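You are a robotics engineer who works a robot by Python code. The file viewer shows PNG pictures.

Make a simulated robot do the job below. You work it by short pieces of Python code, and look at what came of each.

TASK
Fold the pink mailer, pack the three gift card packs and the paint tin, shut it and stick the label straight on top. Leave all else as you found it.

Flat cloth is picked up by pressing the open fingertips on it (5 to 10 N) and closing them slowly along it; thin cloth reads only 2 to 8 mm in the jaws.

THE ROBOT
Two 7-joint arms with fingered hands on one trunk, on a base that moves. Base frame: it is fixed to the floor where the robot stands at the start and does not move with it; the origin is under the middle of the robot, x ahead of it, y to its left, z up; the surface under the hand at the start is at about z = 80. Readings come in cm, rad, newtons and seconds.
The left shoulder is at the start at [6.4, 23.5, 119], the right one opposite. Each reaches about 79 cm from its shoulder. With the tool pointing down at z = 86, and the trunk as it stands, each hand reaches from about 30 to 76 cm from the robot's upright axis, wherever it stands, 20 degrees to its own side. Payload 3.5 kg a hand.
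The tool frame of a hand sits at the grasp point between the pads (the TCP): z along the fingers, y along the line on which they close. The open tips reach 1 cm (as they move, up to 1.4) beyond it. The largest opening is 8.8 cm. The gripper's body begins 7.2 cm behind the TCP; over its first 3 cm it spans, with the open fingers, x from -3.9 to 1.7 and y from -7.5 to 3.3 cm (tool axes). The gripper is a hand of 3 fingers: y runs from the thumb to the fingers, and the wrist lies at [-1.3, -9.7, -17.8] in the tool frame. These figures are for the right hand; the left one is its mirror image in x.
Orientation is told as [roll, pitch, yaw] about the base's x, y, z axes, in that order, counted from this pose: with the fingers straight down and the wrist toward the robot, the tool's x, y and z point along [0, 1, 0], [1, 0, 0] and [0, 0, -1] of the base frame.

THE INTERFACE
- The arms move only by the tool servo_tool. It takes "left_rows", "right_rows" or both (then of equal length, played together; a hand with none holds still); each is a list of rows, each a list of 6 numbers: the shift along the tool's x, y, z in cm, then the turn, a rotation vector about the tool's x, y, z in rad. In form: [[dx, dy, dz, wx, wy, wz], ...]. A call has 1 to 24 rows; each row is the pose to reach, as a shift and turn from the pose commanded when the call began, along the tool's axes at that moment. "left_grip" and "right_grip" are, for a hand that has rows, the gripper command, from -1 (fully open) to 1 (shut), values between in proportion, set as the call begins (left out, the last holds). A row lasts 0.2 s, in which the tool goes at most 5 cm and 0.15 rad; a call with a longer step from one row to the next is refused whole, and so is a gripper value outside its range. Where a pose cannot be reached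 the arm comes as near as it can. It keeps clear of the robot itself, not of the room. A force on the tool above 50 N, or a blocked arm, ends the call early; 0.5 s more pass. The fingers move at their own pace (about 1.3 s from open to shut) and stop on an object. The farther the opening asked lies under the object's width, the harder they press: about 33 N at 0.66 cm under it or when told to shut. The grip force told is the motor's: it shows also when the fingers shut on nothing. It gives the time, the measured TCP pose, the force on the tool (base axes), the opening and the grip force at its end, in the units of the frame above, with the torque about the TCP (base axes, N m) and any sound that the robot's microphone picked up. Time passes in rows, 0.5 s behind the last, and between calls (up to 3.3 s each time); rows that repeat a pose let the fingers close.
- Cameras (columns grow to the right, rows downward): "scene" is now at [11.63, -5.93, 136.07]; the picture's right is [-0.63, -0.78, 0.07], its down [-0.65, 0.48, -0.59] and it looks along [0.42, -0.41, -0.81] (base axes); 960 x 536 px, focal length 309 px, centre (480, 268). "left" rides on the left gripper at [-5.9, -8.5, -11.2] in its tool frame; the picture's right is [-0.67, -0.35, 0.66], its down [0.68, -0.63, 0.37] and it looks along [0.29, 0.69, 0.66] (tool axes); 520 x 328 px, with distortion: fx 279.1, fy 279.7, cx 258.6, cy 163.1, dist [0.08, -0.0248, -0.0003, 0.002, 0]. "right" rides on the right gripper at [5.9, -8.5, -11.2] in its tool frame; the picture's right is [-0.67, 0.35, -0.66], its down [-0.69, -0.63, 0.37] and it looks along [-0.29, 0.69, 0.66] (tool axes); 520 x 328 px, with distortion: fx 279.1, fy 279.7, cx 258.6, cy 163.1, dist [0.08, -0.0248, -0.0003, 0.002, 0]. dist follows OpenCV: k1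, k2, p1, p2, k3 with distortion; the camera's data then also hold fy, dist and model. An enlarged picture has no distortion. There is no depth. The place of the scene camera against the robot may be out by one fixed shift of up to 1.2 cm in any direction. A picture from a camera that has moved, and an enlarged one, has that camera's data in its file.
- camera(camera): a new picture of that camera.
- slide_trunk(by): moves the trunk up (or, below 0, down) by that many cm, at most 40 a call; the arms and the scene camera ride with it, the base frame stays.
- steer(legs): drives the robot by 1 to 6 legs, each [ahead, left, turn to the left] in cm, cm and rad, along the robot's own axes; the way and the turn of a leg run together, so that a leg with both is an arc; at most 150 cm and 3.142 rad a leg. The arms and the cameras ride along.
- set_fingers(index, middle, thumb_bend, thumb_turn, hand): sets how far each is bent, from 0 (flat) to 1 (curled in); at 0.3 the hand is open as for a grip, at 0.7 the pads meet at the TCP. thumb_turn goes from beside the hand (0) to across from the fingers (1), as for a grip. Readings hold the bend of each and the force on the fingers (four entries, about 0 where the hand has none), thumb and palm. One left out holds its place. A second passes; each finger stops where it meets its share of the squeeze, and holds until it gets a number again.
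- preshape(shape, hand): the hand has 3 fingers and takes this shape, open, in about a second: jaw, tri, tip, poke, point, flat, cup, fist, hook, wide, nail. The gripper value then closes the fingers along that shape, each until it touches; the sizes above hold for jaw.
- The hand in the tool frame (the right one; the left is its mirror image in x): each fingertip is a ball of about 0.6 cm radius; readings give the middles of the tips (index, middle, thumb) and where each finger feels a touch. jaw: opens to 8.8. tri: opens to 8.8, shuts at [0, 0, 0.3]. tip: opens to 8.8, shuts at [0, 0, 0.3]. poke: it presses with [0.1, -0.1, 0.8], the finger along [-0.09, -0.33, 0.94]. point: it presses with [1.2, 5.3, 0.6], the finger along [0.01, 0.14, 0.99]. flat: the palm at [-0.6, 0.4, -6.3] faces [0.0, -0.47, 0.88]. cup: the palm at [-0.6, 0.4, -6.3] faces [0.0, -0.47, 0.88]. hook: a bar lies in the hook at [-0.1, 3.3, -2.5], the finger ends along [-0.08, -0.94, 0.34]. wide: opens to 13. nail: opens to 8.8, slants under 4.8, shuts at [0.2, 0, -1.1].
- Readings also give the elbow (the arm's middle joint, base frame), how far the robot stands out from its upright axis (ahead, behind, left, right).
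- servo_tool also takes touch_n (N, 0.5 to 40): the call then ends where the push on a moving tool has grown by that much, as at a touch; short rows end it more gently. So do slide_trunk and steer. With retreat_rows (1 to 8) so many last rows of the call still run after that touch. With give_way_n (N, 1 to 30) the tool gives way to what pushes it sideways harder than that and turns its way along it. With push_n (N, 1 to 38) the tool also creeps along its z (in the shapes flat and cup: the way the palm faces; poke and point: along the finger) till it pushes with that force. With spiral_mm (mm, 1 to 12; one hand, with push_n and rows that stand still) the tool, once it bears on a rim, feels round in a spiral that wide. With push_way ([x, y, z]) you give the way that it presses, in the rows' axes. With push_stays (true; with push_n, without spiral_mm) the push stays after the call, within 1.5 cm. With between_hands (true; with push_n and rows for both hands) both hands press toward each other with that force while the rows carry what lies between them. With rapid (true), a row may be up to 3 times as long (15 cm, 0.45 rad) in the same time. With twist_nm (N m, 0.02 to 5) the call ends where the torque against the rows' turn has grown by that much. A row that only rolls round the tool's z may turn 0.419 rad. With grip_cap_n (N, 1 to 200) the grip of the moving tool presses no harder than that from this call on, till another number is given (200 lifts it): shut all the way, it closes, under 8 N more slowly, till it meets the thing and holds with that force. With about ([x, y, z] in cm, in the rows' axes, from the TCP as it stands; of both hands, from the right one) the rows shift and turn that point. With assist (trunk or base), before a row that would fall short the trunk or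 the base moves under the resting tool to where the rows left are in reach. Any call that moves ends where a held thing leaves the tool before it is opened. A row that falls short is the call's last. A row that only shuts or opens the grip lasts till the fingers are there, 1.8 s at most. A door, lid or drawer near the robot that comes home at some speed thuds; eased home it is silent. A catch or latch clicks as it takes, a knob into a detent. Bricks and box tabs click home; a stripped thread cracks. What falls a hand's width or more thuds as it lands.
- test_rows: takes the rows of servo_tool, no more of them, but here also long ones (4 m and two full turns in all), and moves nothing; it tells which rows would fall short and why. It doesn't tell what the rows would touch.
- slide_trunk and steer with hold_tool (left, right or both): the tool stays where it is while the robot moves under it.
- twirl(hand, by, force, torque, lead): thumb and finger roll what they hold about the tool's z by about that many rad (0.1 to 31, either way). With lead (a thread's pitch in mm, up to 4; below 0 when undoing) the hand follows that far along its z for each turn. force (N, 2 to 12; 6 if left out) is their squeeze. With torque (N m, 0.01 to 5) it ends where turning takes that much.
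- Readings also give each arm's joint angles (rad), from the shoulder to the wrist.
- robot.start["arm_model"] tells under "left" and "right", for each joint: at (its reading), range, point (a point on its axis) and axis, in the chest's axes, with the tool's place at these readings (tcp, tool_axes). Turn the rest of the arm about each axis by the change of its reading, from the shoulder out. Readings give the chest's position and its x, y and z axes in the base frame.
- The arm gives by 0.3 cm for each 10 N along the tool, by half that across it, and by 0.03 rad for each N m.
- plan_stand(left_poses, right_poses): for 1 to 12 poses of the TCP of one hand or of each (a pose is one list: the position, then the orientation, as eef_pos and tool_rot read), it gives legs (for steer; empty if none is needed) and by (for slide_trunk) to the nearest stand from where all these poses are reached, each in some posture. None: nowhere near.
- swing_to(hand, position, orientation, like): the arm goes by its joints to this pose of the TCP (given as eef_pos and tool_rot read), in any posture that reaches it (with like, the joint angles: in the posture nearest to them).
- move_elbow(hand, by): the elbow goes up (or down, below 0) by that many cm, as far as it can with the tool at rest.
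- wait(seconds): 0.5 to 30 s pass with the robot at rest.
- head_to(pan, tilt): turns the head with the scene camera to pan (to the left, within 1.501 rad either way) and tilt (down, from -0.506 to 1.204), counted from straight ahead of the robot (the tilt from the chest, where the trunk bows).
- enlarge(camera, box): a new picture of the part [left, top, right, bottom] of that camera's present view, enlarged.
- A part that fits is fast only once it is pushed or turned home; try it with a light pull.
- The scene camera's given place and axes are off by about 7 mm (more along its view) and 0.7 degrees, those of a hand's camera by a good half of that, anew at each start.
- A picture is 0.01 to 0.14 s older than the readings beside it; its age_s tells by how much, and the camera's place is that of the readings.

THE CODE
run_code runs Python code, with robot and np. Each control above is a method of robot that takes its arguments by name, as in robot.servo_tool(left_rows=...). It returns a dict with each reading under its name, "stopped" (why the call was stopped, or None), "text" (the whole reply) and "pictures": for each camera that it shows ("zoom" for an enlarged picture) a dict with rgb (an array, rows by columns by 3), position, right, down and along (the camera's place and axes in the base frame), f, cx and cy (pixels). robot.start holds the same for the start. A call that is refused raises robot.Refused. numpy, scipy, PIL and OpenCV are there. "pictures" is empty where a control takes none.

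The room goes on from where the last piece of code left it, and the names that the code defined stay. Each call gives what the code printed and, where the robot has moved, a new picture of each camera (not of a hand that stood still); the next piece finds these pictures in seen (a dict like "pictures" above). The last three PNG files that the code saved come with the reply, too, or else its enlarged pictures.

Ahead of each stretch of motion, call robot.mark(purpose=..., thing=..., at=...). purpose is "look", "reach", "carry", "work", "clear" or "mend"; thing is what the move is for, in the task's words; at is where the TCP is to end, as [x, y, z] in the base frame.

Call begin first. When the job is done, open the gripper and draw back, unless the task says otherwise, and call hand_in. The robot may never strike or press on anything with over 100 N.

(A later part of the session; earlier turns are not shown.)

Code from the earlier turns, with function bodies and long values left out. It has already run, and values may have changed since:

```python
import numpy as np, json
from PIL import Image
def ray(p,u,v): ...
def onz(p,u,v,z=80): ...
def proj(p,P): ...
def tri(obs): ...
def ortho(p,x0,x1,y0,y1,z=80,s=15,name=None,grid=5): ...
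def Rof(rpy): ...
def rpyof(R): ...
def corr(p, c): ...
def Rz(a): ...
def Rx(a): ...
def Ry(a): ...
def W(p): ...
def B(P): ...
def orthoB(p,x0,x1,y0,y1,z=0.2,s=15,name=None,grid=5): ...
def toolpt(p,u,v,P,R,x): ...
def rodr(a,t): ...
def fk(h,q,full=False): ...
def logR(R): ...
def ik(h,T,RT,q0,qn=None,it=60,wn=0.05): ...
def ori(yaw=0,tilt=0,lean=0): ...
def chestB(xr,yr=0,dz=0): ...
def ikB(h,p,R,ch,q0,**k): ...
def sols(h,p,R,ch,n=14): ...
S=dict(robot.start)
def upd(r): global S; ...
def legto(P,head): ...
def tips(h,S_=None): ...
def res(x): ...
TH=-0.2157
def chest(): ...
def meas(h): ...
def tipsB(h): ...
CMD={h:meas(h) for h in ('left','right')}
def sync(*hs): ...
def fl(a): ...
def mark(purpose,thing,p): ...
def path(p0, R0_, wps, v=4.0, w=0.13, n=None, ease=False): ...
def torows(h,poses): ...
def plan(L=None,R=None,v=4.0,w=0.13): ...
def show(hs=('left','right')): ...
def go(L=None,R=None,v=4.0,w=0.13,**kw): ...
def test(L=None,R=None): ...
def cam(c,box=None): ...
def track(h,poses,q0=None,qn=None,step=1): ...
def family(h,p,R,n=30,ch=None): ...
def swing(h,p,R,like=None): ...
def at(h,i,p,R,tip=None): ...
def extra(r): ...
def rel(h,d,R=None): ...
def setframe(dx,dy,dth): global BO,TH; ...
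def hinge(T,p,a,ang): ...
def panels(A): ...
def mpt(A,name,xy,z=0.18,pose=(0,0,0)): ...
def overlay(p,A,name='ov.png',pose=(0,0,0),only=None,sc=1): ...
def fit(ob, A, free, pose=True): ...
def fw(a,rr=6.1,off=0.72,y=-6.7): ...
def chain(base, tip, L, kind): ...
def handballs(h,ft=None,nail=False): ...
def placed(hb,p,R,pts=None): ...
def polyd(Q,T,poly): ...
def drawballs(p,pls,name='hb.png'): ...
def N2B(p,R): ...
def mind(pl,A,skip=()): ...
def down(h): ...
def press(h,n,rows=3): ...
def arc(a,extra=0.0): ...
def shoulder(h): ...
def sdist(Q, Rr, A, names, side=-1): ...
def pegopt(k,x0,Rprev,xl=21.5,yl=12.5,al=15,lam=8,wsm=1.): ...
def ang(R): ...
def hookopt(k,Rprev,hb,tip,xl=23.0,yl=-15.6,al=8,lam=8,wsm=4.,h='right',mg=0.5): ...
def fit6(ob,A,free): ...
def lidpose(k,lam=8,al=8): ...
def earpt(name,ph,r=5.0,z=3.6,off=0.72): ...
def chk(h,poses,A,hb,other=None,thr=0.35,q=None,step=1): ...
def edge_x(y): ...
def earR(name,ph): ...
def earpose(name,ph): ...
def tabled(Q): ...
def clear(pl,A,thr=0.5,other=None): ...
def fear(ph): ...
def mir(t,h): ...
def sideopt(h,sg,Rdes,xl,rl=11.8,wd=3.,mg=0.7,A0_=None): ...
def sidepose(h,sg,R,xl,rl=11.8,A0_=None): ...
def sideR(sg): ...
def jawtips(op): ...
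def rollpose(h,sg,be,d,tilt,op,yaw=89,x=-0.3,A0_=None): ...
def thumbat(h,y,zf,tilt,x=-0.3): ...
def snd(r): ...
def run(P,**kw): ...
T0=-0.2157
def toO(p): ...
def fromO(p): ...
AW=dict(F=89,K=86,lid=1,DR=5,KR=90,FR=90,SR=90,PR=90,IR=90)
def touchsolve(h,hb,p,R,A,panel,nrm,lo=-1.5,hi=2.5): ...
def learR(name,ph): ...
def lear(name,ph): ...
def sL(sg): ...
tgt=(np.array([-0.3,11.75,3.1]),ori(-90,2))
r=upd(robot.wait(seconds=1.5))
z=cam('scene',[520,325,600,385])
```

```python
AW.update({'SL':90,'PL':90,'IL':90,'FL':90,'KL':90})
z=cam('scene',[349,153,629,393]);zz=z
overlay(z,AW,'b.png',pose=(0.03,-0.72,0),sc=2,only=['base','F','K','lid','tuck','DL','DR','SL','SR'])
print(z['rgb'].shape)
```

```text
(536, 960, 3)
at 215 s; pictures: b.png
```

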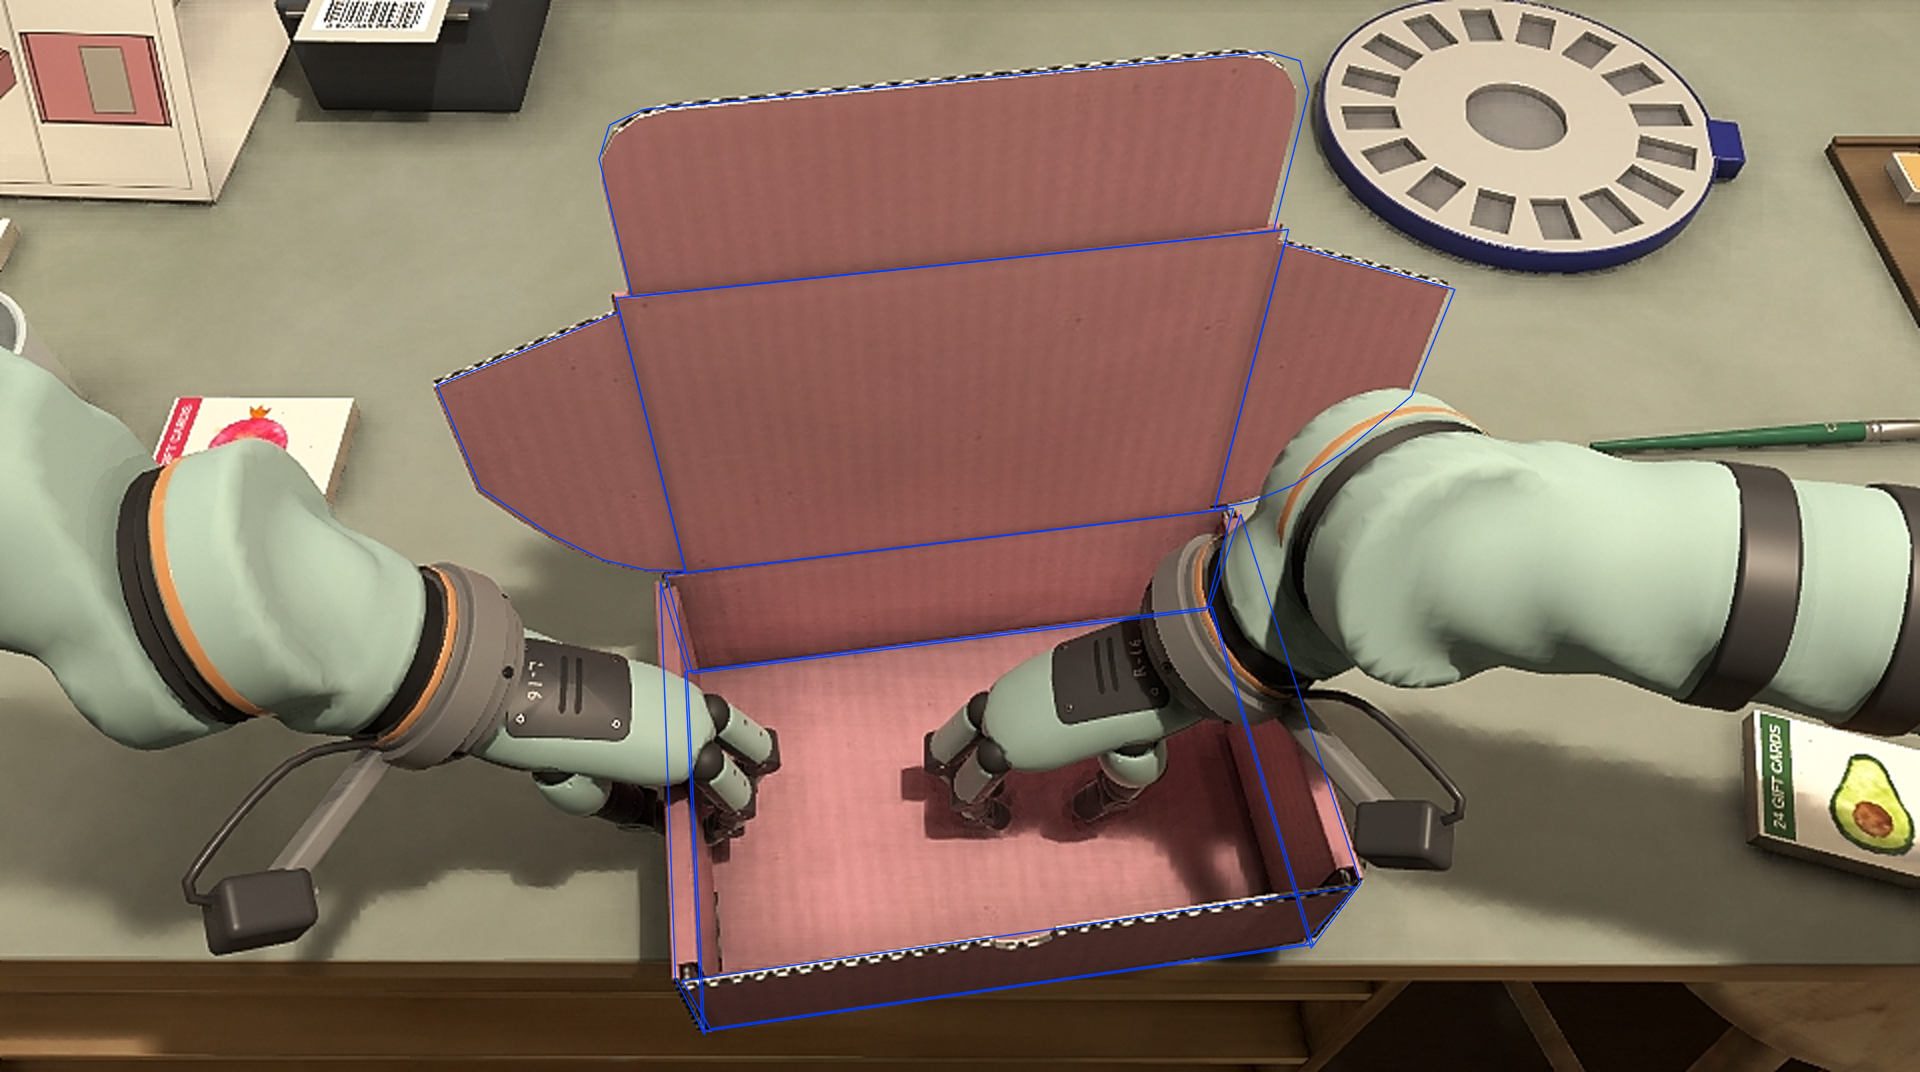

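```python
setframe(0.03,-0.68,0)
print('box in O',toO([0,0,0]),np.degrees(TH-T0))
o=fromO([-10.3,-1.2,0]);o[2]=0;dth=T0-TH
print(o,np.degrees(dth))
pL,RL=CMD['left'];pR,RR=CMD['right']
def frac(p,R,f): return f*o+Rz(f*dth)@p,Rz(f*dth)@R
upR=np.array([-1.3,-2.6,2.4])
Lr=[(pL,RL)]*2+[frac(pL,RL,f) for f in [.1,.25,.43,.61,.78,.92,1]]
Rr_=[(np.r_[pR[:2],1.5],RR),(np.r_[pR[:2],2.4],RR)]+[frac(np.r_[pR[:2],2.4]+f*(upR-np.r_[pR[:2],2.4]),RR,f) for f in [.1,.25,.43,.61,.78,.92,1]]
mark('carry','pink mailer',Lr[-1][0])
r=run({'left':Lr,'right':Rr_});print(snd(r))
z=cam('scene',[349,133,629,373]);overlay(z,AW,'b.png',pose=(o[0],o[1],dth),sc=2,only=['base','F','K','lid','tuck','DL','DR','SL','SR'])
```

```text
frame [ 31.453 -35.507  80.05 ] -0.08014060107522036
box in O [-13.962  -1.346   0.   ] 7.7669814317201435
[ 3.648 -0.35   0.   ] -7.7669814317201435
stopped: None {'left_touch': [[-0.18, 1.39, 0.23], [0.8, 1.4, 0.13], [0.02, 0.39, 0.04]]}
t 218.1
left p [ 4.91 11.92  3.21] yaw,tilt,lean [-97.6   2.1  -0.3] F [0.3 0.8 0.6] open 1.47 grip 33.8 ff [16.6, 9.0, 0.1, 0.0, 24.3, 0.1] 
    tips [[4.52, 10.35, 3.04], [5.53, 10.17, 3.14], [4.9, 11.82, 3.29]] q [ 1.73  0.92 -2.25  1.93 -0.13  0.17  1.31] elbow [ 3. 39. 44.]
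right p [ 2.08 -2.84  2.13] yaw,tilt,lean [74.4 -0.   0.2] F [-0.1 -0.1 -0.6] open 3.83 grip 0.1 ff [0.1, 0.0, 0.0, 0.1, 0.0, 0.0] 
    tips [[2.24, -0.25, 1.89], [3.62, -0.7, 1.86], [1.34, -5.33, 1.85]] q [ 0.91  0.8  -1.18  1.95  1.43 -0.99  0.05] elbow [-14. -37.  24.]
[]
at 218 s; pictures: scene, right, left, b.png
```

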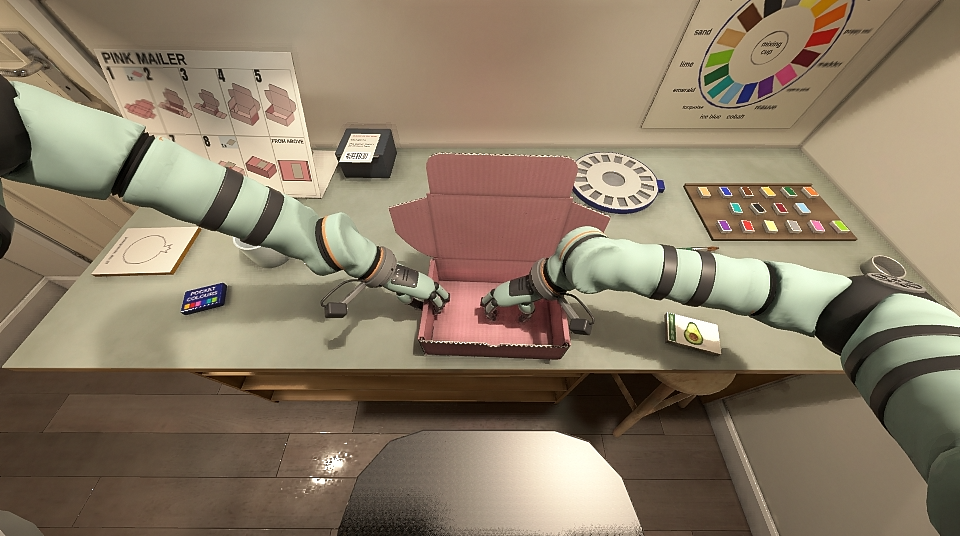

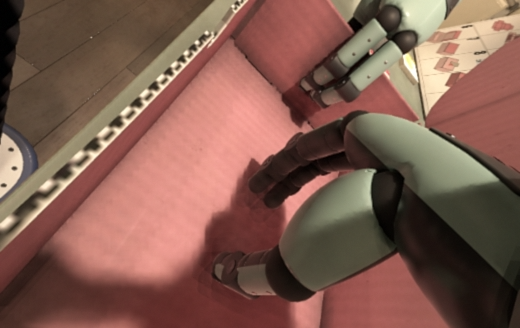

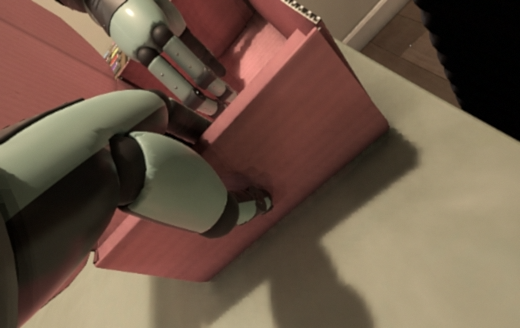

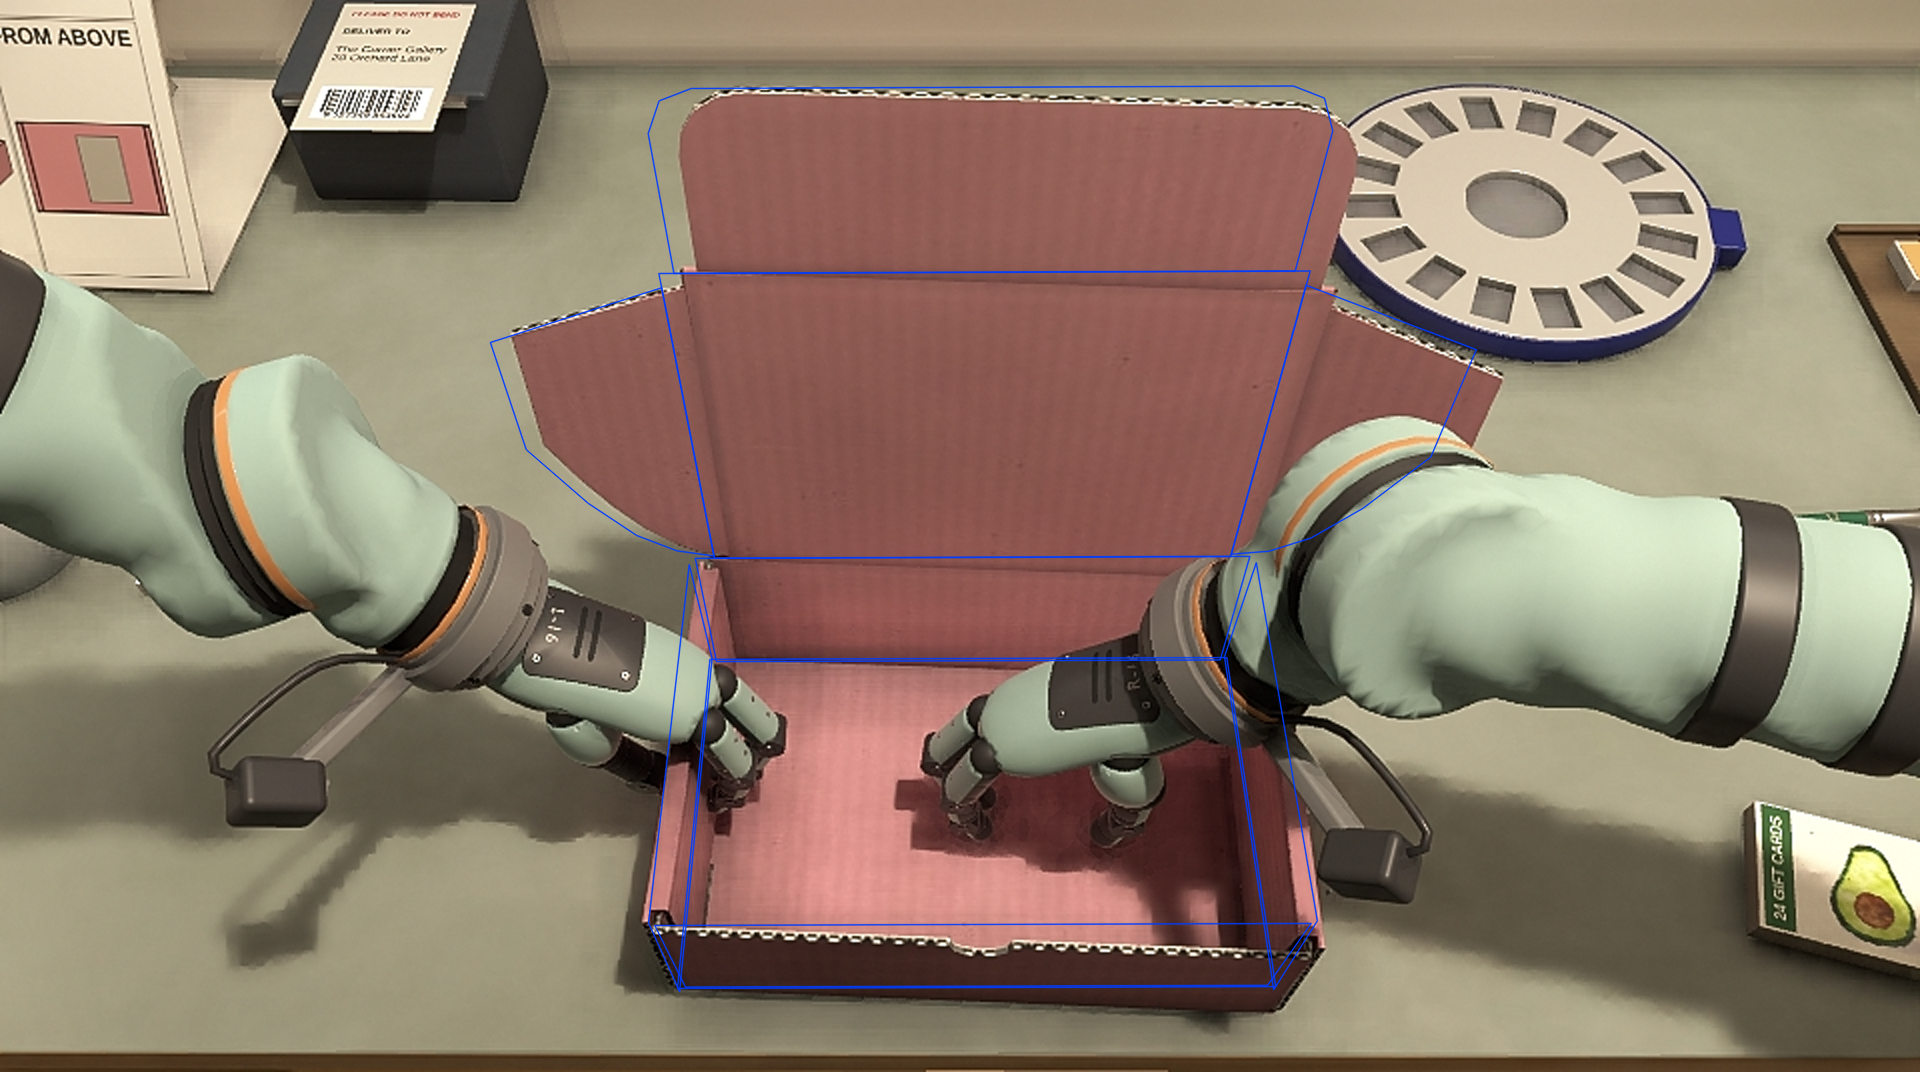

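```python
setframe(o[0]-0.45,o[1]-0.05,dth-np.radians(2.0))
mark('work','pink mailer base',[-1.0,-2.6,1.1])
r=go(L=[rel('left',[0,0,-0.35])],R=[(np.array([-1.0,-2.6,1.15]),ori(82,0))],v=0.4,quiet=True);print(snd(r))
r=press('right',22);print(snd(r))
mark('clear','pink mailer left side wall',CMD['left'][0]+[0,0,1.5])
r=go(L=[rel('left',[0,0,0.05])+(0.02,),rel('left',[0,0,1.5])+(0.6,)],left_grip=0.0);print(snd(r))
z=cam('scene',[349,133,629,373]);overlay(z,AW,'b.png',sc=2,only=['base','F','K','lid','tuck','DL','DR','SL','SR'])
z=cam('right',[180,0,420,150]);Image.fromarray(z['rgb']).save('c.png')
```

```text
frame [ 34.609 -36.161  80.05 ] -0.2506065850398866
stopped: None {'left_touch': [[-0.02, 1.35, 0.15], [0.8, 1.41, -0.07], [0.07, 0.4, 0.01]], 'right_touch': [[0.77, 2.7, 0.96], [-0.69, 2.39, 0.97], [0.32, -2.94, 1.02]]}
[]
None {'left_mean force': [1.54, -0.17, 2.93], 'left_touch': [[0.01, 1.33, 0.18], [0.86, 1.32, -0.01], [0.12, 0.36, 0.0]], 'right_mean force': [-0.17, 0.18, 17.76], 'right_still pressing with': 22, 'right_touch': [[0.79, 2.63, 0.94], [-0.76, 2.42, 0.98], [0.27, -2.97, 1.04]]}
[]
stopped: None {'right_still pressing with': 22, 'right_touch': [[0.81, 2.81, 1.03], [-0.77, 2.48, 0.95], [0.28, -3.03, 0.99]], 'heard': 'click, click, click, click'}
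t 223.2
left p [-0.38 12.49  4.31] yaw,tilt,lean [-87.8   2.1  -0.2] F [0.1 0.1 1.2] open 4.38 grip 0.1 ff [0.1, 0.1, 0.1, 0.0, 0.1, 0.0] 
    tips [[-0.8, 9.65, 4.11], [0.66, 9.74, 4.15], [-0.44, 15.29, 3.99]] q [ 1.76  0.93 -2.26  1.95 -0.12  0.18  1.32] elbow [-7. 39. 45.]
['heard: click, click, click, click']
at 223 s; pictures: scene, right, left, b.png, c.png
```

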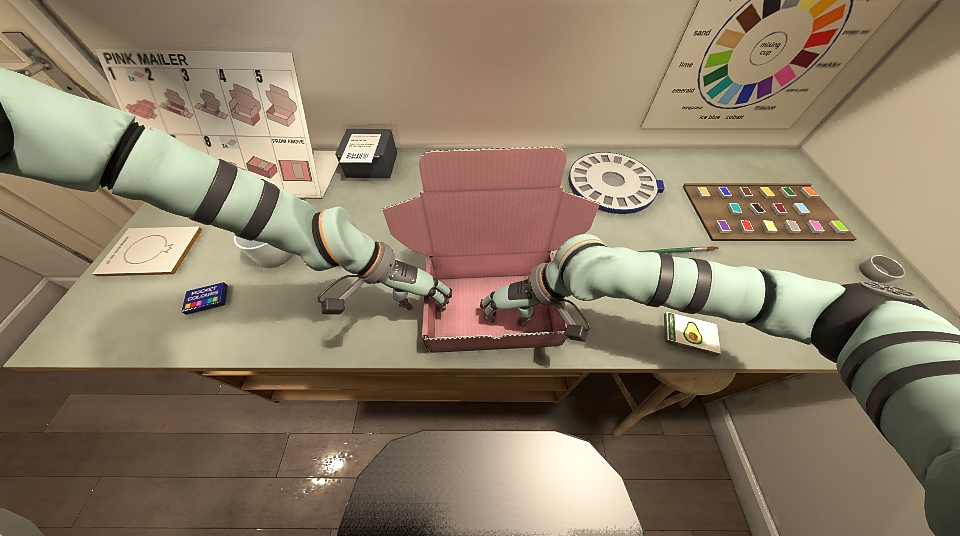

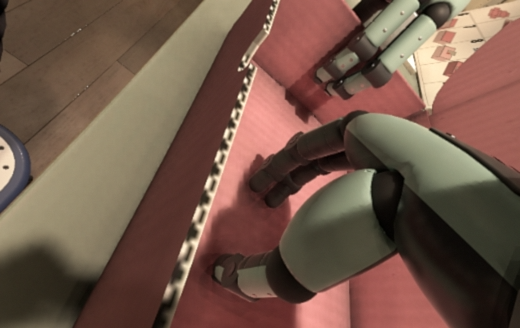

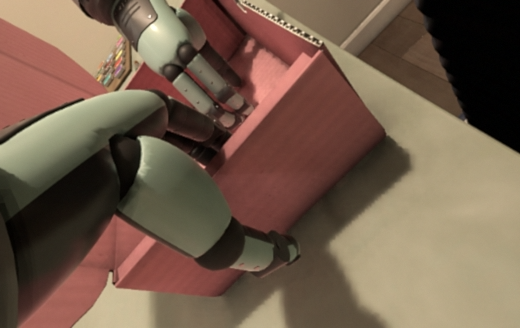

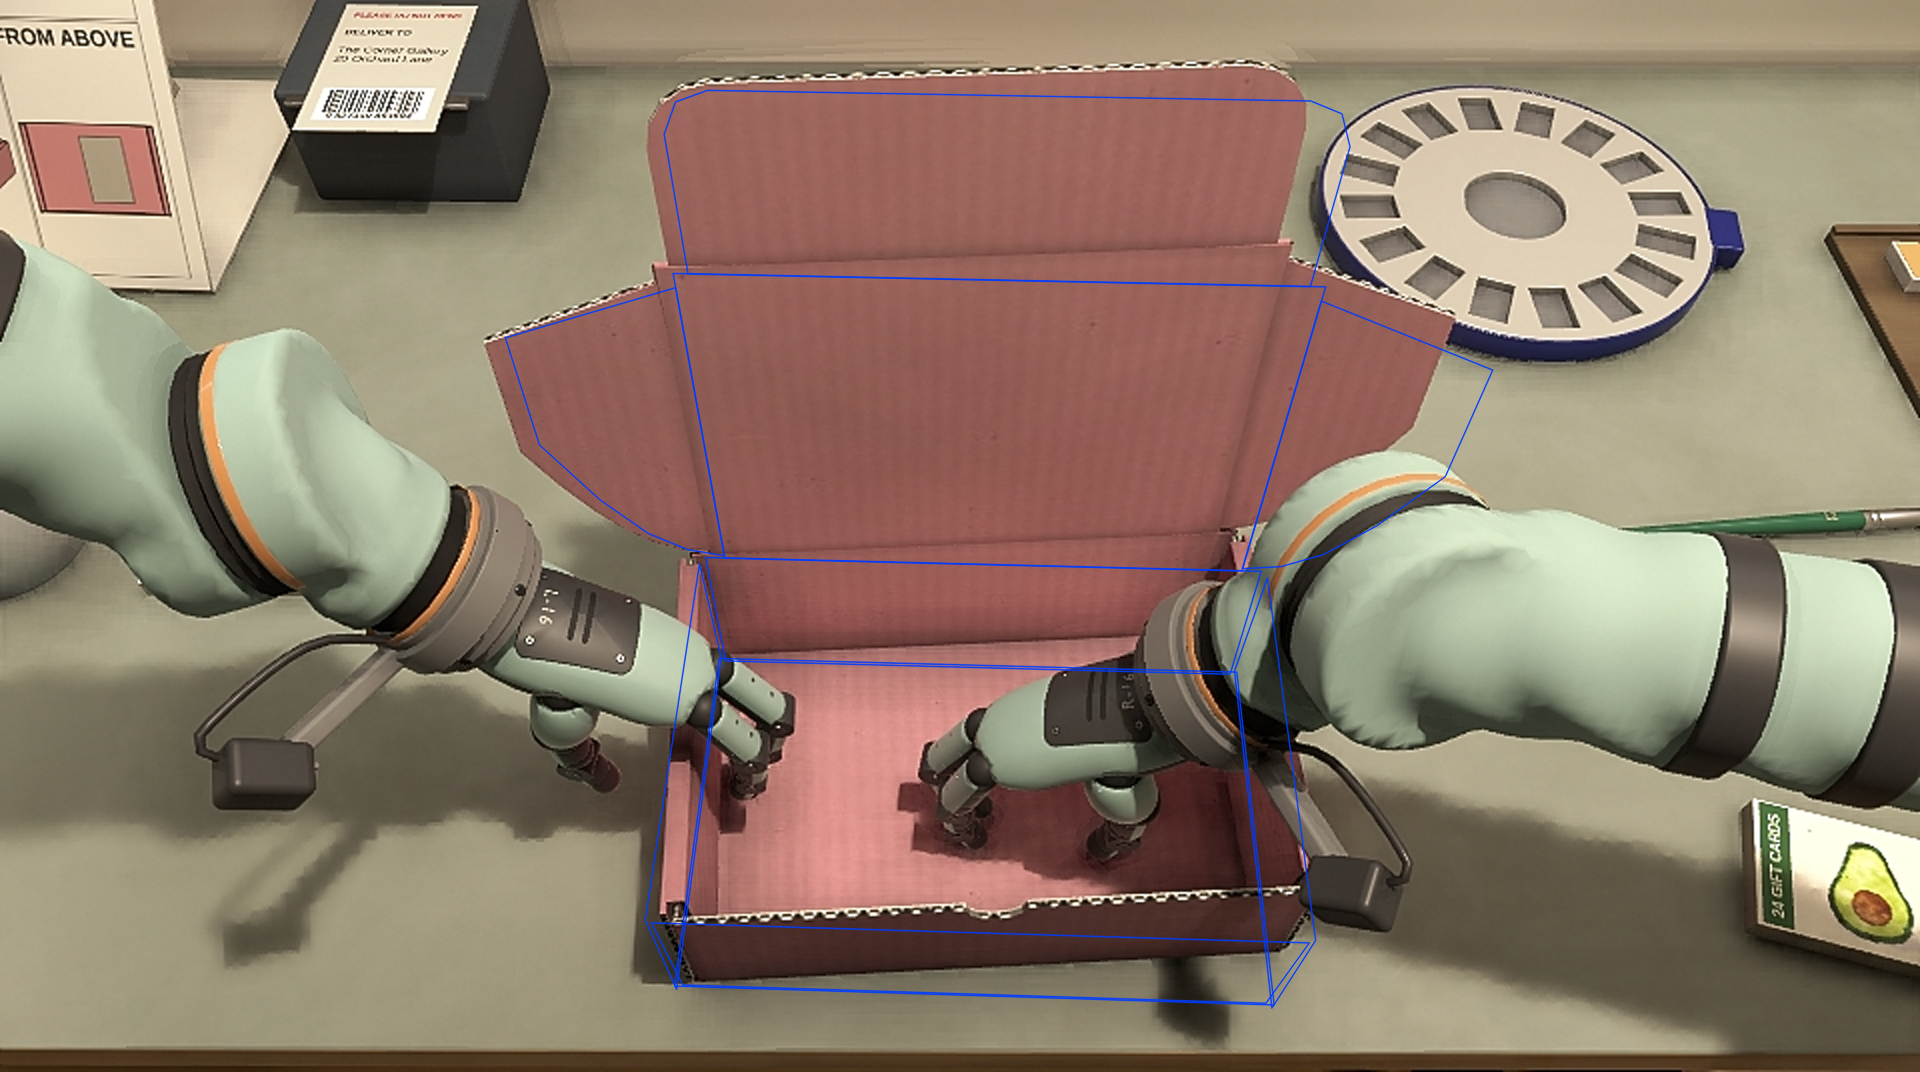

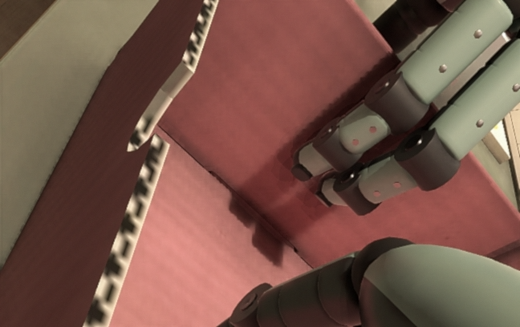

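```python
z=cam('scene',[349,133,629,373])
h_=lambda u,v:np.array([(u+.5)/2-.5,(v+.5)/2-.5])
ob=[(z,'lid',(30.1,10.8),h_(656,268)),(z,'lid',(30.1,-10.8),h_(1290,244)),(z,'DL',(27.1,17.15),h_(487,344)),(z,'DR',(27.1,-17.15),h_(1453,318)),(z,'F',(-15.05,11.6),h_(672,917)),(z,'base',(-7.7,11.9),h_(691,979)),(z,'base',(-7.7,-11.9),h_(1281,949)),(z,'K',(15.1,11.6),h_(695,554)),(z,'K',(15.1,-11.6),h_(1241,532))]
a,ps_=fit(ob,AW,['F','K','lid','DL','DR'])
overlay(z,a,'b.png',pose=ps_,sc=2,only=['base','F','K','lid','tuck','DL','DR','SL','SR'])
```

```text
pose [ 1.256 -0.003  0.082] {'F': 87.2, 'K': 87.2, 'lid': -0.6, 'DL': 0.7, 'DR': 5.4} res [-1.4 -0.7  2.2 -0.4 -1.2 -0.2  2.2 -0.6 -0.3 -0.   0.5 -0.2  0.6  0.3 -2.   0.2 -0.8 -0.2]
at 223 s; pictures: b.png
```

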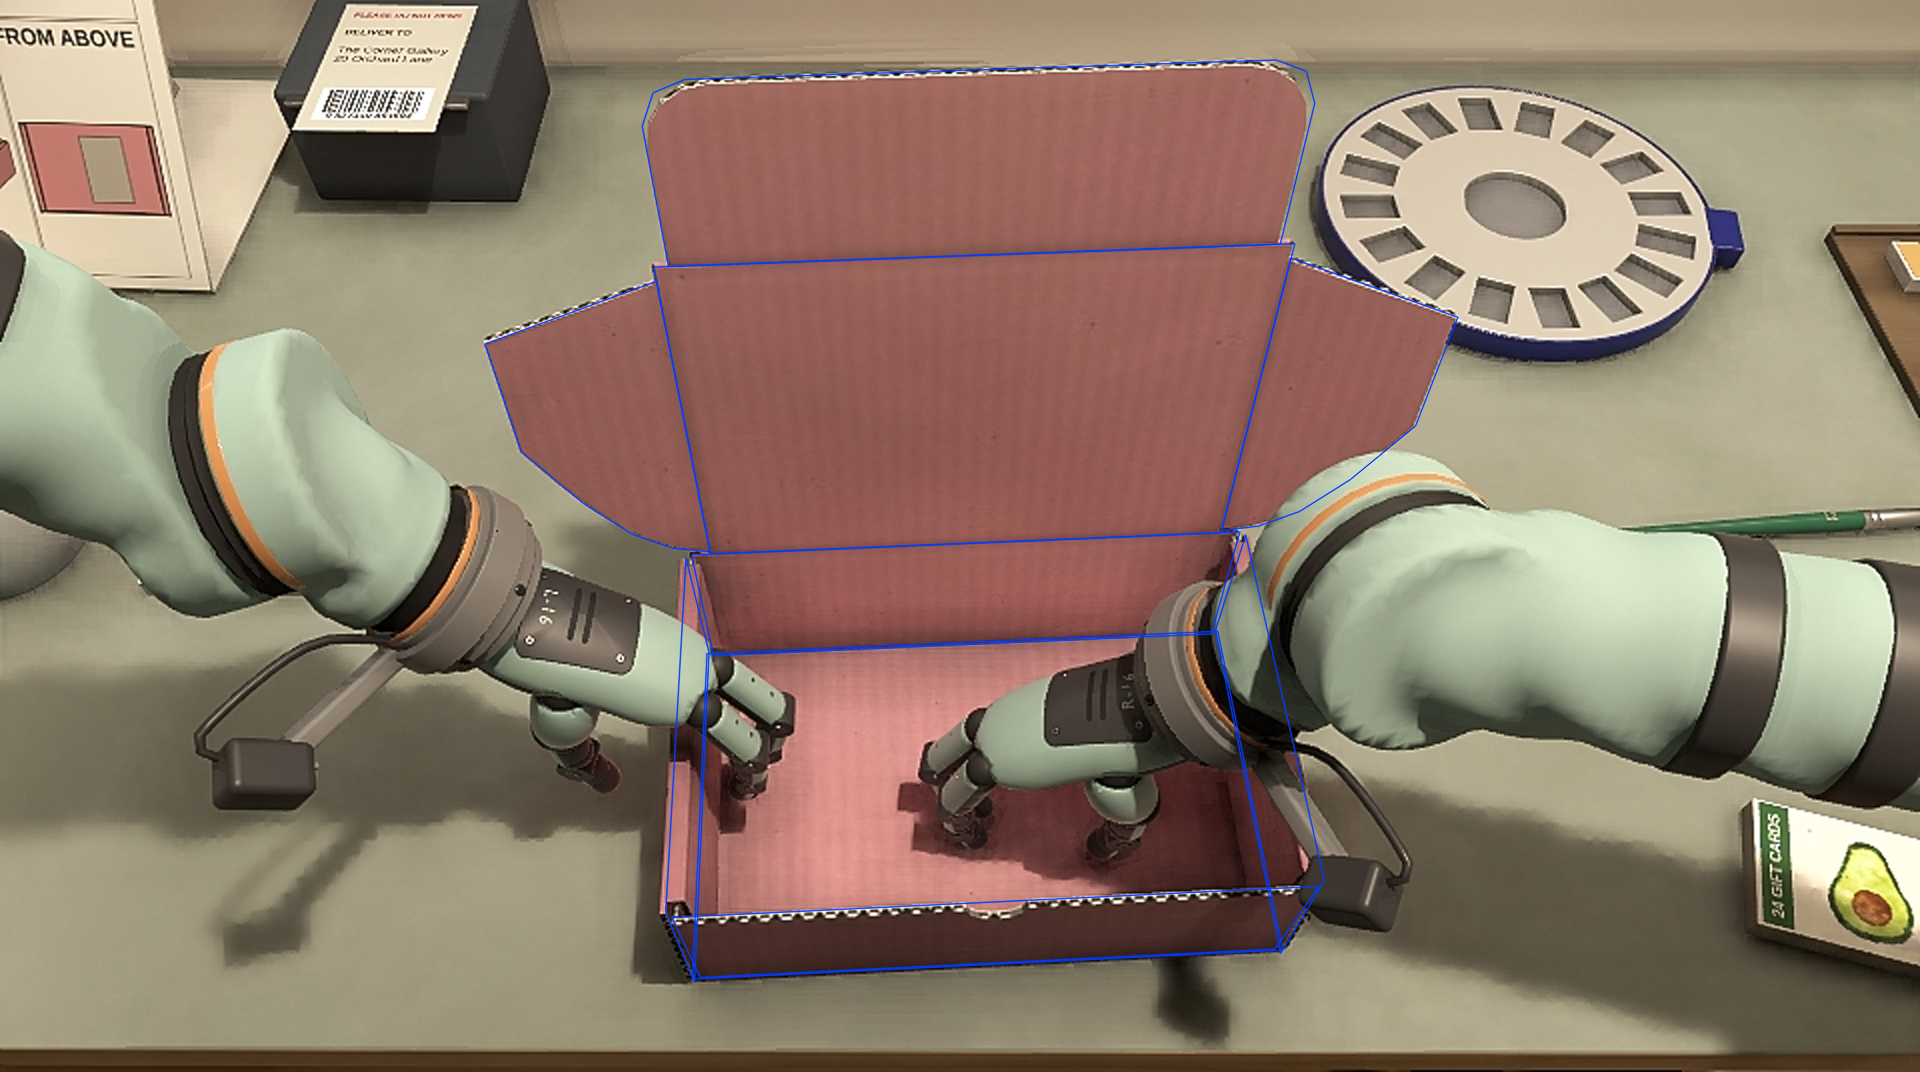

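```python
setframe(*ps_);AW.update({'F':87.3,'K':87,'lid':-0.5,'DL':0.7,'DR':5.4,'tuck':0})
print('box in O',toO([0,0,0]),np.degrees(TH-T0),'shoulders',shoulder('left').round(1),shoulder('right').round(1))
show()
plR=placed(handballs('right'),*meas('right'),ikB('right',*meas('right'),chest(),np.array(S['right_joint angles']),it=5)[2])
def tuckpose(lam,tau,y=6.5,r=5.0,lean=50,back=0.0):
    A={**AW,'lid':lam,'tuck':tau};T=panels(A)['tuck'][0]
    ex,ey,ez=T[:3,0],T[:3,1],T[:3,2];l=np.radians(lean)
    zt=-np.cos(l)*ex-np.sin(l)*ey;yt=-ez;R=np.stack([np.cross(yt,zt),yt,zt],1)
    p=(T@np.array([30.1+r,y,0.09,1]))[:3]
    return (p-back*zt,R),A
hb0=handballs('left',mir(jawtips(0.2),'left'))
for lean,lamE in [(45,-15),(60,-10),(60,0),(30,-22)]:
    print('lean',lean,lamE)
    TP=[tuckpose(np.interp(t,[0,107],[-0.5,lamE]),t,lean=lean) for t in [0,20,40,60,80,95,107]]
    chk('left',[k[0] for k in TP],[k[1] for k in TP],hb0,plR,thr=0.6,q=np.array([0.3,1.2,-1.3,2.2,0.3,-0.5,0.3]))
```

```text
frame [ 35.825 -36.476  80.05 ] -0.16822016002291368
box in O [-9.484 -1.357  0.   ] 2.7203944426435696 shoulders [-32.3  26.9  39.1] [-36.2 -20.5  37.7]
left p [-0.6  12.58  4.31] yaw,tilt,lean [-92.5   2.1  -0.2] F [0.1 0.1 1.2] open 4.38 grip 0.1 ff [0.1, 0.1, 0.1, 0.0, 0.1, 0.0] 
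    tips [[-1.26, 9.79, 4.11], [0.2, 9.76, 4.15], [-0.43, 15.38, 3.99]] q [ 1.76  0.93 -2.26  1.95 -0.12  0.18  1.32] elbow [-5. 39. 45.]
right p [-2.59 -2.31  1.22] yaw,tilt,lean [77.3  0.2 -0.2] F [ 0.7 -0.5 20.1] open 4.05 grip 0.1 ff [3.0, 7.0, 0.0, 0.1, 11.0, 0.0] 
    tips [[-2.47, 0.33, 0.94], [-1.1, -0.02, 0.93], [-3.19, -4.96, 0.99]] q [ 0.88  0.79 -1.18  1.94  1.35 -0.98  0.1 ] elbow [-15. -38.  23.]
lean 45 -15
0 [ 9.3  6.5 27.5] [  3.  -5. -45.] [ 1.1   1.01 -0.78  2.12  1.33 -1.21  2.01] 0.0 [('tuck', 'i2', -0.0), ('tuck', 'm2', 0.0), ('tuck', 't2', 0.0)]
1 [ 8.5  6.5 27.3] [-13.  19. -43.] [ 0.95  0.99 -0.75  2.27  0.89 -1.16  2.04] 0.0 [('tuck', 'i2', -0.0), ('tuck', 'm2', 0.0), ('tuck', 't2', 0.0)]
2 [ 7.8  6.5 26.6] [-27.  40. -37.] [ 0.76  0.93 -0.74  2.34  0.4  -1.05  1.98] 0.0 [('tuck', 'i2', -0.0), ('tuck', 'm2', 0.0), ('tuck', 't2', 0.0)]
3 [ 7.4  6.5 25.5] [-37.  58. -28.] [ 0.56  0.83 -0.74  2.31 -0.15 -0.81  1.91] 0.0 [('tuck', 'i2', -0.0), ('tuck', 'm2', 0.1), ('tuck', 't2', 0.0)]
4 [ 7.3  6.5 24.1] [-42.  72. -17.] [ 0.34  0.65 -0.63  2.17 -0.89 -0.43  1.98] 0.0 [('tuck', 'i2', -0.0), ('tuck', 'm2', 0.0), ('tuck', 't2', 0.0)]
5 [ 7.4  6.5 22.9] [-44.  82.  -8.] [ 0.33  0.62 -0.67  2.02 -1.81 -0.46  2.75] 0.0 [('tuck', 'i2', -0.0), ('tuck', 'm2', 0.1), ('tuck', 't2', 0.0)]
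6 [ 7.7  6.5 21.9] [-45.  89.  -1.] [ 0.46  0.7  -0.86  1.87 -1.9  -0.82  2.98] 0.0 [('tuck', 'i2', -0.0), ('tuck', 'm2', 0.1), ('tuck', 't2', 0.0)]
lean 60 -10
0 [ 9.3  6.5 27.5] [  6.  -7. -60.] [ 0.92  1.03 -0.71  2.14  1.16 -0.89  2.01] 0.0 [('tuck', 'i2', -0.0), ('tuck', 'm2', 0.0), ('tuck', 't2', 0.0)]
1 [ 8.2  6.5 27.3] [-24.  28. -57.] [ 0.74  0.97 -0.64  2.24  0.72 -0.8   1.95] 0.0 [('tuck', 'i2', -0.0), ('tuck', 'm2', 0.0), ('tuck', 't2', 0.0)]
2 [ 7.2  6.5 26.6] [-43.  52. -47.] [ 0.54  0.86 -0.59  2.26  0.28 -0.6   1.8 ] 0.0 [('tuck', 'i2', -0.0), ('tuck', 'm2', 0.1), ('tuck', 't2', 0.0)]
3 [ 6.5  6.5 25.5] [-53.  68. -33.] [ 0.36  0.7  -0.53  2.19 -0.15 -0.26  1.6 ] 0.0 [('tuck', 'i2', -0.0), ('tuck', 'm2', 0.1), ('tuck', 't2', 0.0)]
4 [ 6.2  6.5 24. ] [-58.  79. -18.] [ 0.23  0.47 -0.4   2.03 -0.53  0.22  1.33] 0.0 [('tuck', 'i2', -0.0), ('tuck', 'm2', 0.0), ('tuck', 't2', 0.0)]
5 [ 6.2  6.5 22.8] [-60.  87.  -6.] [ 0.2   0.32 -0.31  1.87 -0.68  0.61  1.03] 0.0 [('tuck', 'i2', -0.0), ('tuck', 'm2', 0.0), ('tuck', 't2', 0.0)]
6 [ 6.5  6.5 21.8] [-60.  92.   3.] [ 0.23  0.25 -0.26  1.73 -0.74  0.9   0.77] 0.0 [('tuck', 'i2', -0.0), ('tuck', 'm2', 0.1), ('tuck', 't2', 0.0)]
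lean 60 0
0 [ 9.3  6.5 27.5] [  6.  -7. -60.] [ 0.92  1.03 -0.71  2.14  1.16 -0.89  2.01] 0.0 [('tuck', 'i2', -0.0), ('tuck', 'm2', 0.0), ('tuck', 't2', 0.0)]
1 [ 7.6  6.5 27.3] [-26.  31. -56.] [ 0.71  0.96 -0.63  2.27  0.66 -0.79  1.96] 0.0 [('tuck', 'i2', -0.0), ('tuck', 'm2', 0.0), ('tuck', 't2', 0.0)]
2 [ 6.   6.5 26.5] [-46.  56. -44.] [ 0.48  0.83 -0.58  2.29  0.18 -0.56  1.78] 0.0 [('tuck', 'i2', -0.0), ('tuck', 'm2', 0.0), ('tuck', 't2', 0.0)]
3 [ 4.8  6.5 25.2] [-55.  72. -28.] [ 0.28  0.65 -0.5   2.2  -0.31 -0.15  1.56] 0.0 [('tuck', 'i2', -0.0), ('tuck', 'm2', 0.0), ('tuck', 't2', 0.0)]
4 [ 4.   6.5 23.6] [-59.  83. -11.] [ 0.14  0.38 -0.35  2.03 -0.67  0.41  1.21] 0.0 [('tuck', 'i2', -0.0), ('tuck', 'm2', 0.0), ('tuck', 't2', 0.0)]
5 [ 3.9  6.5 22.3] [-60.  91.   2.] [ 0.14  0.25 -0.27  1.85 -0.77  0.82  0.85] 0.0 [('tuck', 'i2', -0.0), ('tuck', 'm2', 0.0), ('tuck', 't2', 0.0)]
6 [ 4.   6.5 21.3] [-59.  97.  12.] [ 0.2   0.21 -0.24  1.7  -0.82  1.12  0.57] 0.0 [('tuck', 'i2', -0.0), ('tuck', 'm2', 0.0), ('tuck', 't2', 0.0)]
lean 30 -22
0 [ 9.3  6.5 27.5] [  2.  -4. -30.] [ 1.24  0.93 -0.81  2.07  1.49 -1.56  2.04] 0.0 [('tuck', 'i2', -0.0), ('tuck', 'm2', 0.0), ('tuck', 't2', 0.0)]
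1 [ 9.   6.5 27.2] [ -7.  14. -29.] [ 1.13  0.93 -0.82  2.24  1.11 -1.54  2.09] 0.0 [('tuck', 'i2', -0.0), ('tuck', 'm2', 0.0), ('tuck', 't2', 0.0)]
2 [ 8.7  6.5 26.6] [-15.  32. -26.] [ 0.99  0.9  -0.86  2.34  0.66 -1.49  2.08] 0.0 [('tuck', 'i2', -0.0), ('tuck', 'm2', 0.0), ('tuck', 't2', 0.0)]
3 [ 8.6  6.5 25.5] [-22.  49. -21.] [ 0.85  0.87 -0.95  2.35  0.13 -1.37  2.06] 0.0 [('tuck', 'i2', -0.0), ('tuck', 'm2', 0.0), ('tuck', 't2', 0.0)]
4 [ 8.8  6.5 24.1] [-27.  64. -14.] [ 0.74  0.84 -1.05  2.26 -0.44 -1.21  2.14] 0.0 [('tuck', 'i2', -0.0), ('tuck', 'm2', 0.0), ('tuck', 't2', 0.0)]
5 [ 9.1  6.5 22.9] [-29.  75.  -9.] [ 0.69  0.8  -1.11  2.12 -0.85 -1.16  2.31] 0.0 [('tuck', 'i2', -0.0), ('tuck', 'm2', 0.0), ('tuck', 't2', 0.0)]
6 [ 9.5  6.5 21.8] [-30.  83.  -4.] [ 0.67  0.76 -1.14  1.97 -1.15 -1.18  2.49] 0.0 [('tuck', 'i2', -0.0), ('tuck', 'm2', 0.1), ('tuck', 't2', 0.0)]
at 223 s; pictures: none, as the robot has not moved
```

```python
hb44=handballs('left',mir(jawtips(4.4),'left'))
g0=tuckpose(-0.5,0,lean=58)[0];pre=tuckpose(-0.5,0,lean=58,back=5.5)[0]
app=[(np.array([-0.6,12.9,9.5]),ori(-85,2,-4),2.0),(np.array([0.0,14.5,20]),ori(-48,0,-30),3.2),(np.array([4.5,14.5,29.5]),ori(-12,-4,-50),3.2),(pre[0]+[-0.3,0.5,0.3],pre[1],2.5),(g0[0],g0[1],1.5)]
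P=path(*CMD['left'],app,w=0.12)
q=chk('left',P,AW,hb44,plR,thr=0.8)
TP=[tuckpose(np.interp(t,[0,107],[-0.5,-6]),t,lean=58) for t in [0,10,20,30,40,50,60,70,80,90,100,108]]
q=chk('left',[k[0] for k in TP],[k[1] for k in TP],hb0,plR,thr=0.0,q=q)
test(L=app+[k[0] for k in TP])
```

```text
0 [-0.6 12.7  6.2] [-90.   2.  -2.] [ 1.82  0.94 -2.28  1.97 -0.1   0.19  1.38] 0.0 [('IL', 'i2', 0.6), ('IL', 'm2', 0.7)]
1 [-0.6 12.8  8.2] [-87.   2.  -3.] [ 1.88  0.97 -2.3   2.01 -0.08  0.19  1.44] 0.0 [('IL', 'i2', 0.6), ('IL', 'm2', 0.6)]
2 [-0.6 13.  10. ] [-83.   2.  -5.] [ 1.94  1.   -2.32  2.03 -0.07  0.21  1.5 ] 0.0 []
3 [-0.5 13.2 11.6] [-78.   3.  -9.] [ 1.97  1.04 -2.33  2.04 -0.04  0.24  1.58] 0.0 []
4 [-0.4 13.5 13.1] [-73.   3. -13.] [ 2.    1.08 -2.34  2.06 -0.03  0.27  1.66] 0.0 []
5 [-0.3 13.7 14.7] [-67.   3. -17.] [ 2.03  1.11 -2.35  2.07 -0.01  0.29  1.75] 0.0 []
6 [-0.2 13.9 16.3] [-62.   3. -21.] [ 2.07  1.15 -2.36  2.08 -0.01  0.31  1.86] 0.0 []
7 [-0.1 14.2 17.8] [-56.   2. -25.] [ 2.1   1.19 -2.37  2.09 -0.01  0.33  1.97] 0.0 []
8 [-0.  14.4 19.4] [-50.   1. -29.] [ 2.14  1.23 -2.39  2.11 -0.03  0.34  2.09] 0.0 []
9 [ 0.5 14.5 21. ] [-45.   0. -32.] [ 2.16  1.27 -2.38  2.12 -0.04  0.34  2.21] 0.0 []
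10 [ 1.3 14.5 22.7] [-39.   1. -36.] [ 2.17  1.32 -2.36  2.12 -0.04  0.32  2.32] 0.0 []
11 [ 2.  14.5 24.3] [-33.   0. -39.] [ 2.19  1.36 -2.35  2.14 -0.03  0.29  2.43] 0.0 []
12 [ 2.8 14.5 25.9] [-27.  -0. -43.] [ 2.21  1.4  -2.34  2.15 -0.01  0.26  2.54] 0.0 []
13 [ 3.6 14.5 27.5] [-21.  -2. -46.] [ 2.24  1.43 -2.35  2.16  0.01  0.22  2.65] 0.0 []
14 [ 4.3 14.5 29.2] [-14.  -4. -49.] [ 2.3   1.44 -2.38  2.18  0.08  0.17  2.72] 0.0 []
15 [ 5.9 13.6 29.9] [ -7.  -4. -52.] [ 2.24  1.43 -2.3   2.18  0.24  0.06  2.71] 0.0 []
16 [ 7.7 12.6 30.3] [ -0.  -5. -55.] [ 2.13  1.42 -2.16  2.18  0.4  -0.08  2.71] 0.0 []
17 [ 9.2 11.4 30.5] [  6.  -7. -58.] [ 1.98  1.41 -1.98  2.18  0.52 -0.22  2.72] 0.0 []
18 [ 9.2 10.2 29.8] [  6.  -7. -58.] [ 1.89  1.38 -1.88  2.18  0.55 -0.28  2.7 ] 0.0 []
19 [ 9.3  9.  29. ] [  6.  -7. -58.] [ 1.82  1.34 -1.8   2.17  0.57 -0.33  2.7 ] 0.0 []
20 [ 9.3  7.7 28.2] [  6.  -7. -58.] [ 1.75  1.3  -1.73  2.17  0.58 -0.39  2.7 ] 0.0 []
21 [ 9.3  6.5 27.5] [  6.  -7. -58.] [ 1.69  1.26 -1.66  2.16  0.59 -0.44  2.7 ] 0.0 []
0 [ 9.3  6.5 27.5] [  6.  -7. -58.] [ 1.67  1.26 -1.65  2.16  0.61 -0.45  2.68] 0.0 [('tuck', 'i2', -0.0)]
1 [ 8.6  6.5 27.4] [ -9.  11. -58.] [ 1.46  1.26 -1.45  2.23  0.41 -0.59  2.71] 0.0 [('tuck', 'i2', -0.0)]
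2 [ 7.9  6.5 27.3] [-23.  28. -55.] [ 1.27  1.24 -1.3   2.28  0.21 -0.69  2.71] 0.0 [('tuck', 'i2', -0.0)]
3 [ 7.3  6.5 27. ] [-34.  41. -50.] [ 1.1   1.21 -1.2   2.31 -0.01 -0.74  2.69] 0.0 [('tuck', 'i2', -0.0)]
4 [ 6.7  6.5 26.5] [-42.  52. -44.] [ 0.95  1.16 -1.12  2.31 -0.26 -0.76  2.68] 0.0 [('tuck', 'i2', -0.0)]
5 [ 6.2  6.5 26. ] [-48.  61. -38.] [ 0.82  1.1  -1.06  2.29 -0.54 -0.74  2.68] 0.0 [('tuck', 'i2', -0.0)]
6 [ 5.8  6.5 25.4] [-52.  69. -30.] [ 0.69  1.03 -0.99  2.23 -0.85 -0.68  2.71] 0.0 [('tuck', 'i2', -0.0)]
7 [ 5.5  6.5 24.7] [-55.  75. -23.] [ 0.57  0.95 -0.92  2.16 -1.24 -0.61  2.82] 0.0 [('tuck', 'i2', -0.0)]
8 [ 5.3  6.5 23.9] [-57.  80. -15.] [ 0.55  0.91 -0.94  2.07 -1.59 -0.69  2.98] 1.3 [('tuck', 'i2', -0.0)]
9 [ 5.3  6.5 23.1] [-58.  86.  -7.] [ 0.68  0.94 -1.14  1.97 -1.66 -0.96  2.98] 4.3 [('tuck', 'i2', -0.0)]
10 [ 5.3  6.5 22.2] [-58.  91.   1.] [ 0.82  0.93 -1.33  1.86 -1.66 -1.22  2.98] 5.8 [('tuck', 'i2', -0.0)]
11 [ 5.5  6.5 21.5] [-58.  95.   8.] [ 0.92  0.9  -1.46  1.75 -1.63 -1.42  2.98] 6.7 [('tuck', 'i2', -0.0)]
left hand would fall short: row 15, 16, 17 (row 15: joint 7 at its end (1 is at the shoulder); short by 0.9 cm and 0.192 rad; another posture of the arm reaches the last pose; with assist the robot looks for a place from which the rows are in reach)
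left fingertips at the last pose, as now bent (base frame): [[41.5, -31.4, 104.3], [42.8, -30.9, 104.5], [42.9, -31.2, 98.9]]
at 223 s; pictures: scene
```

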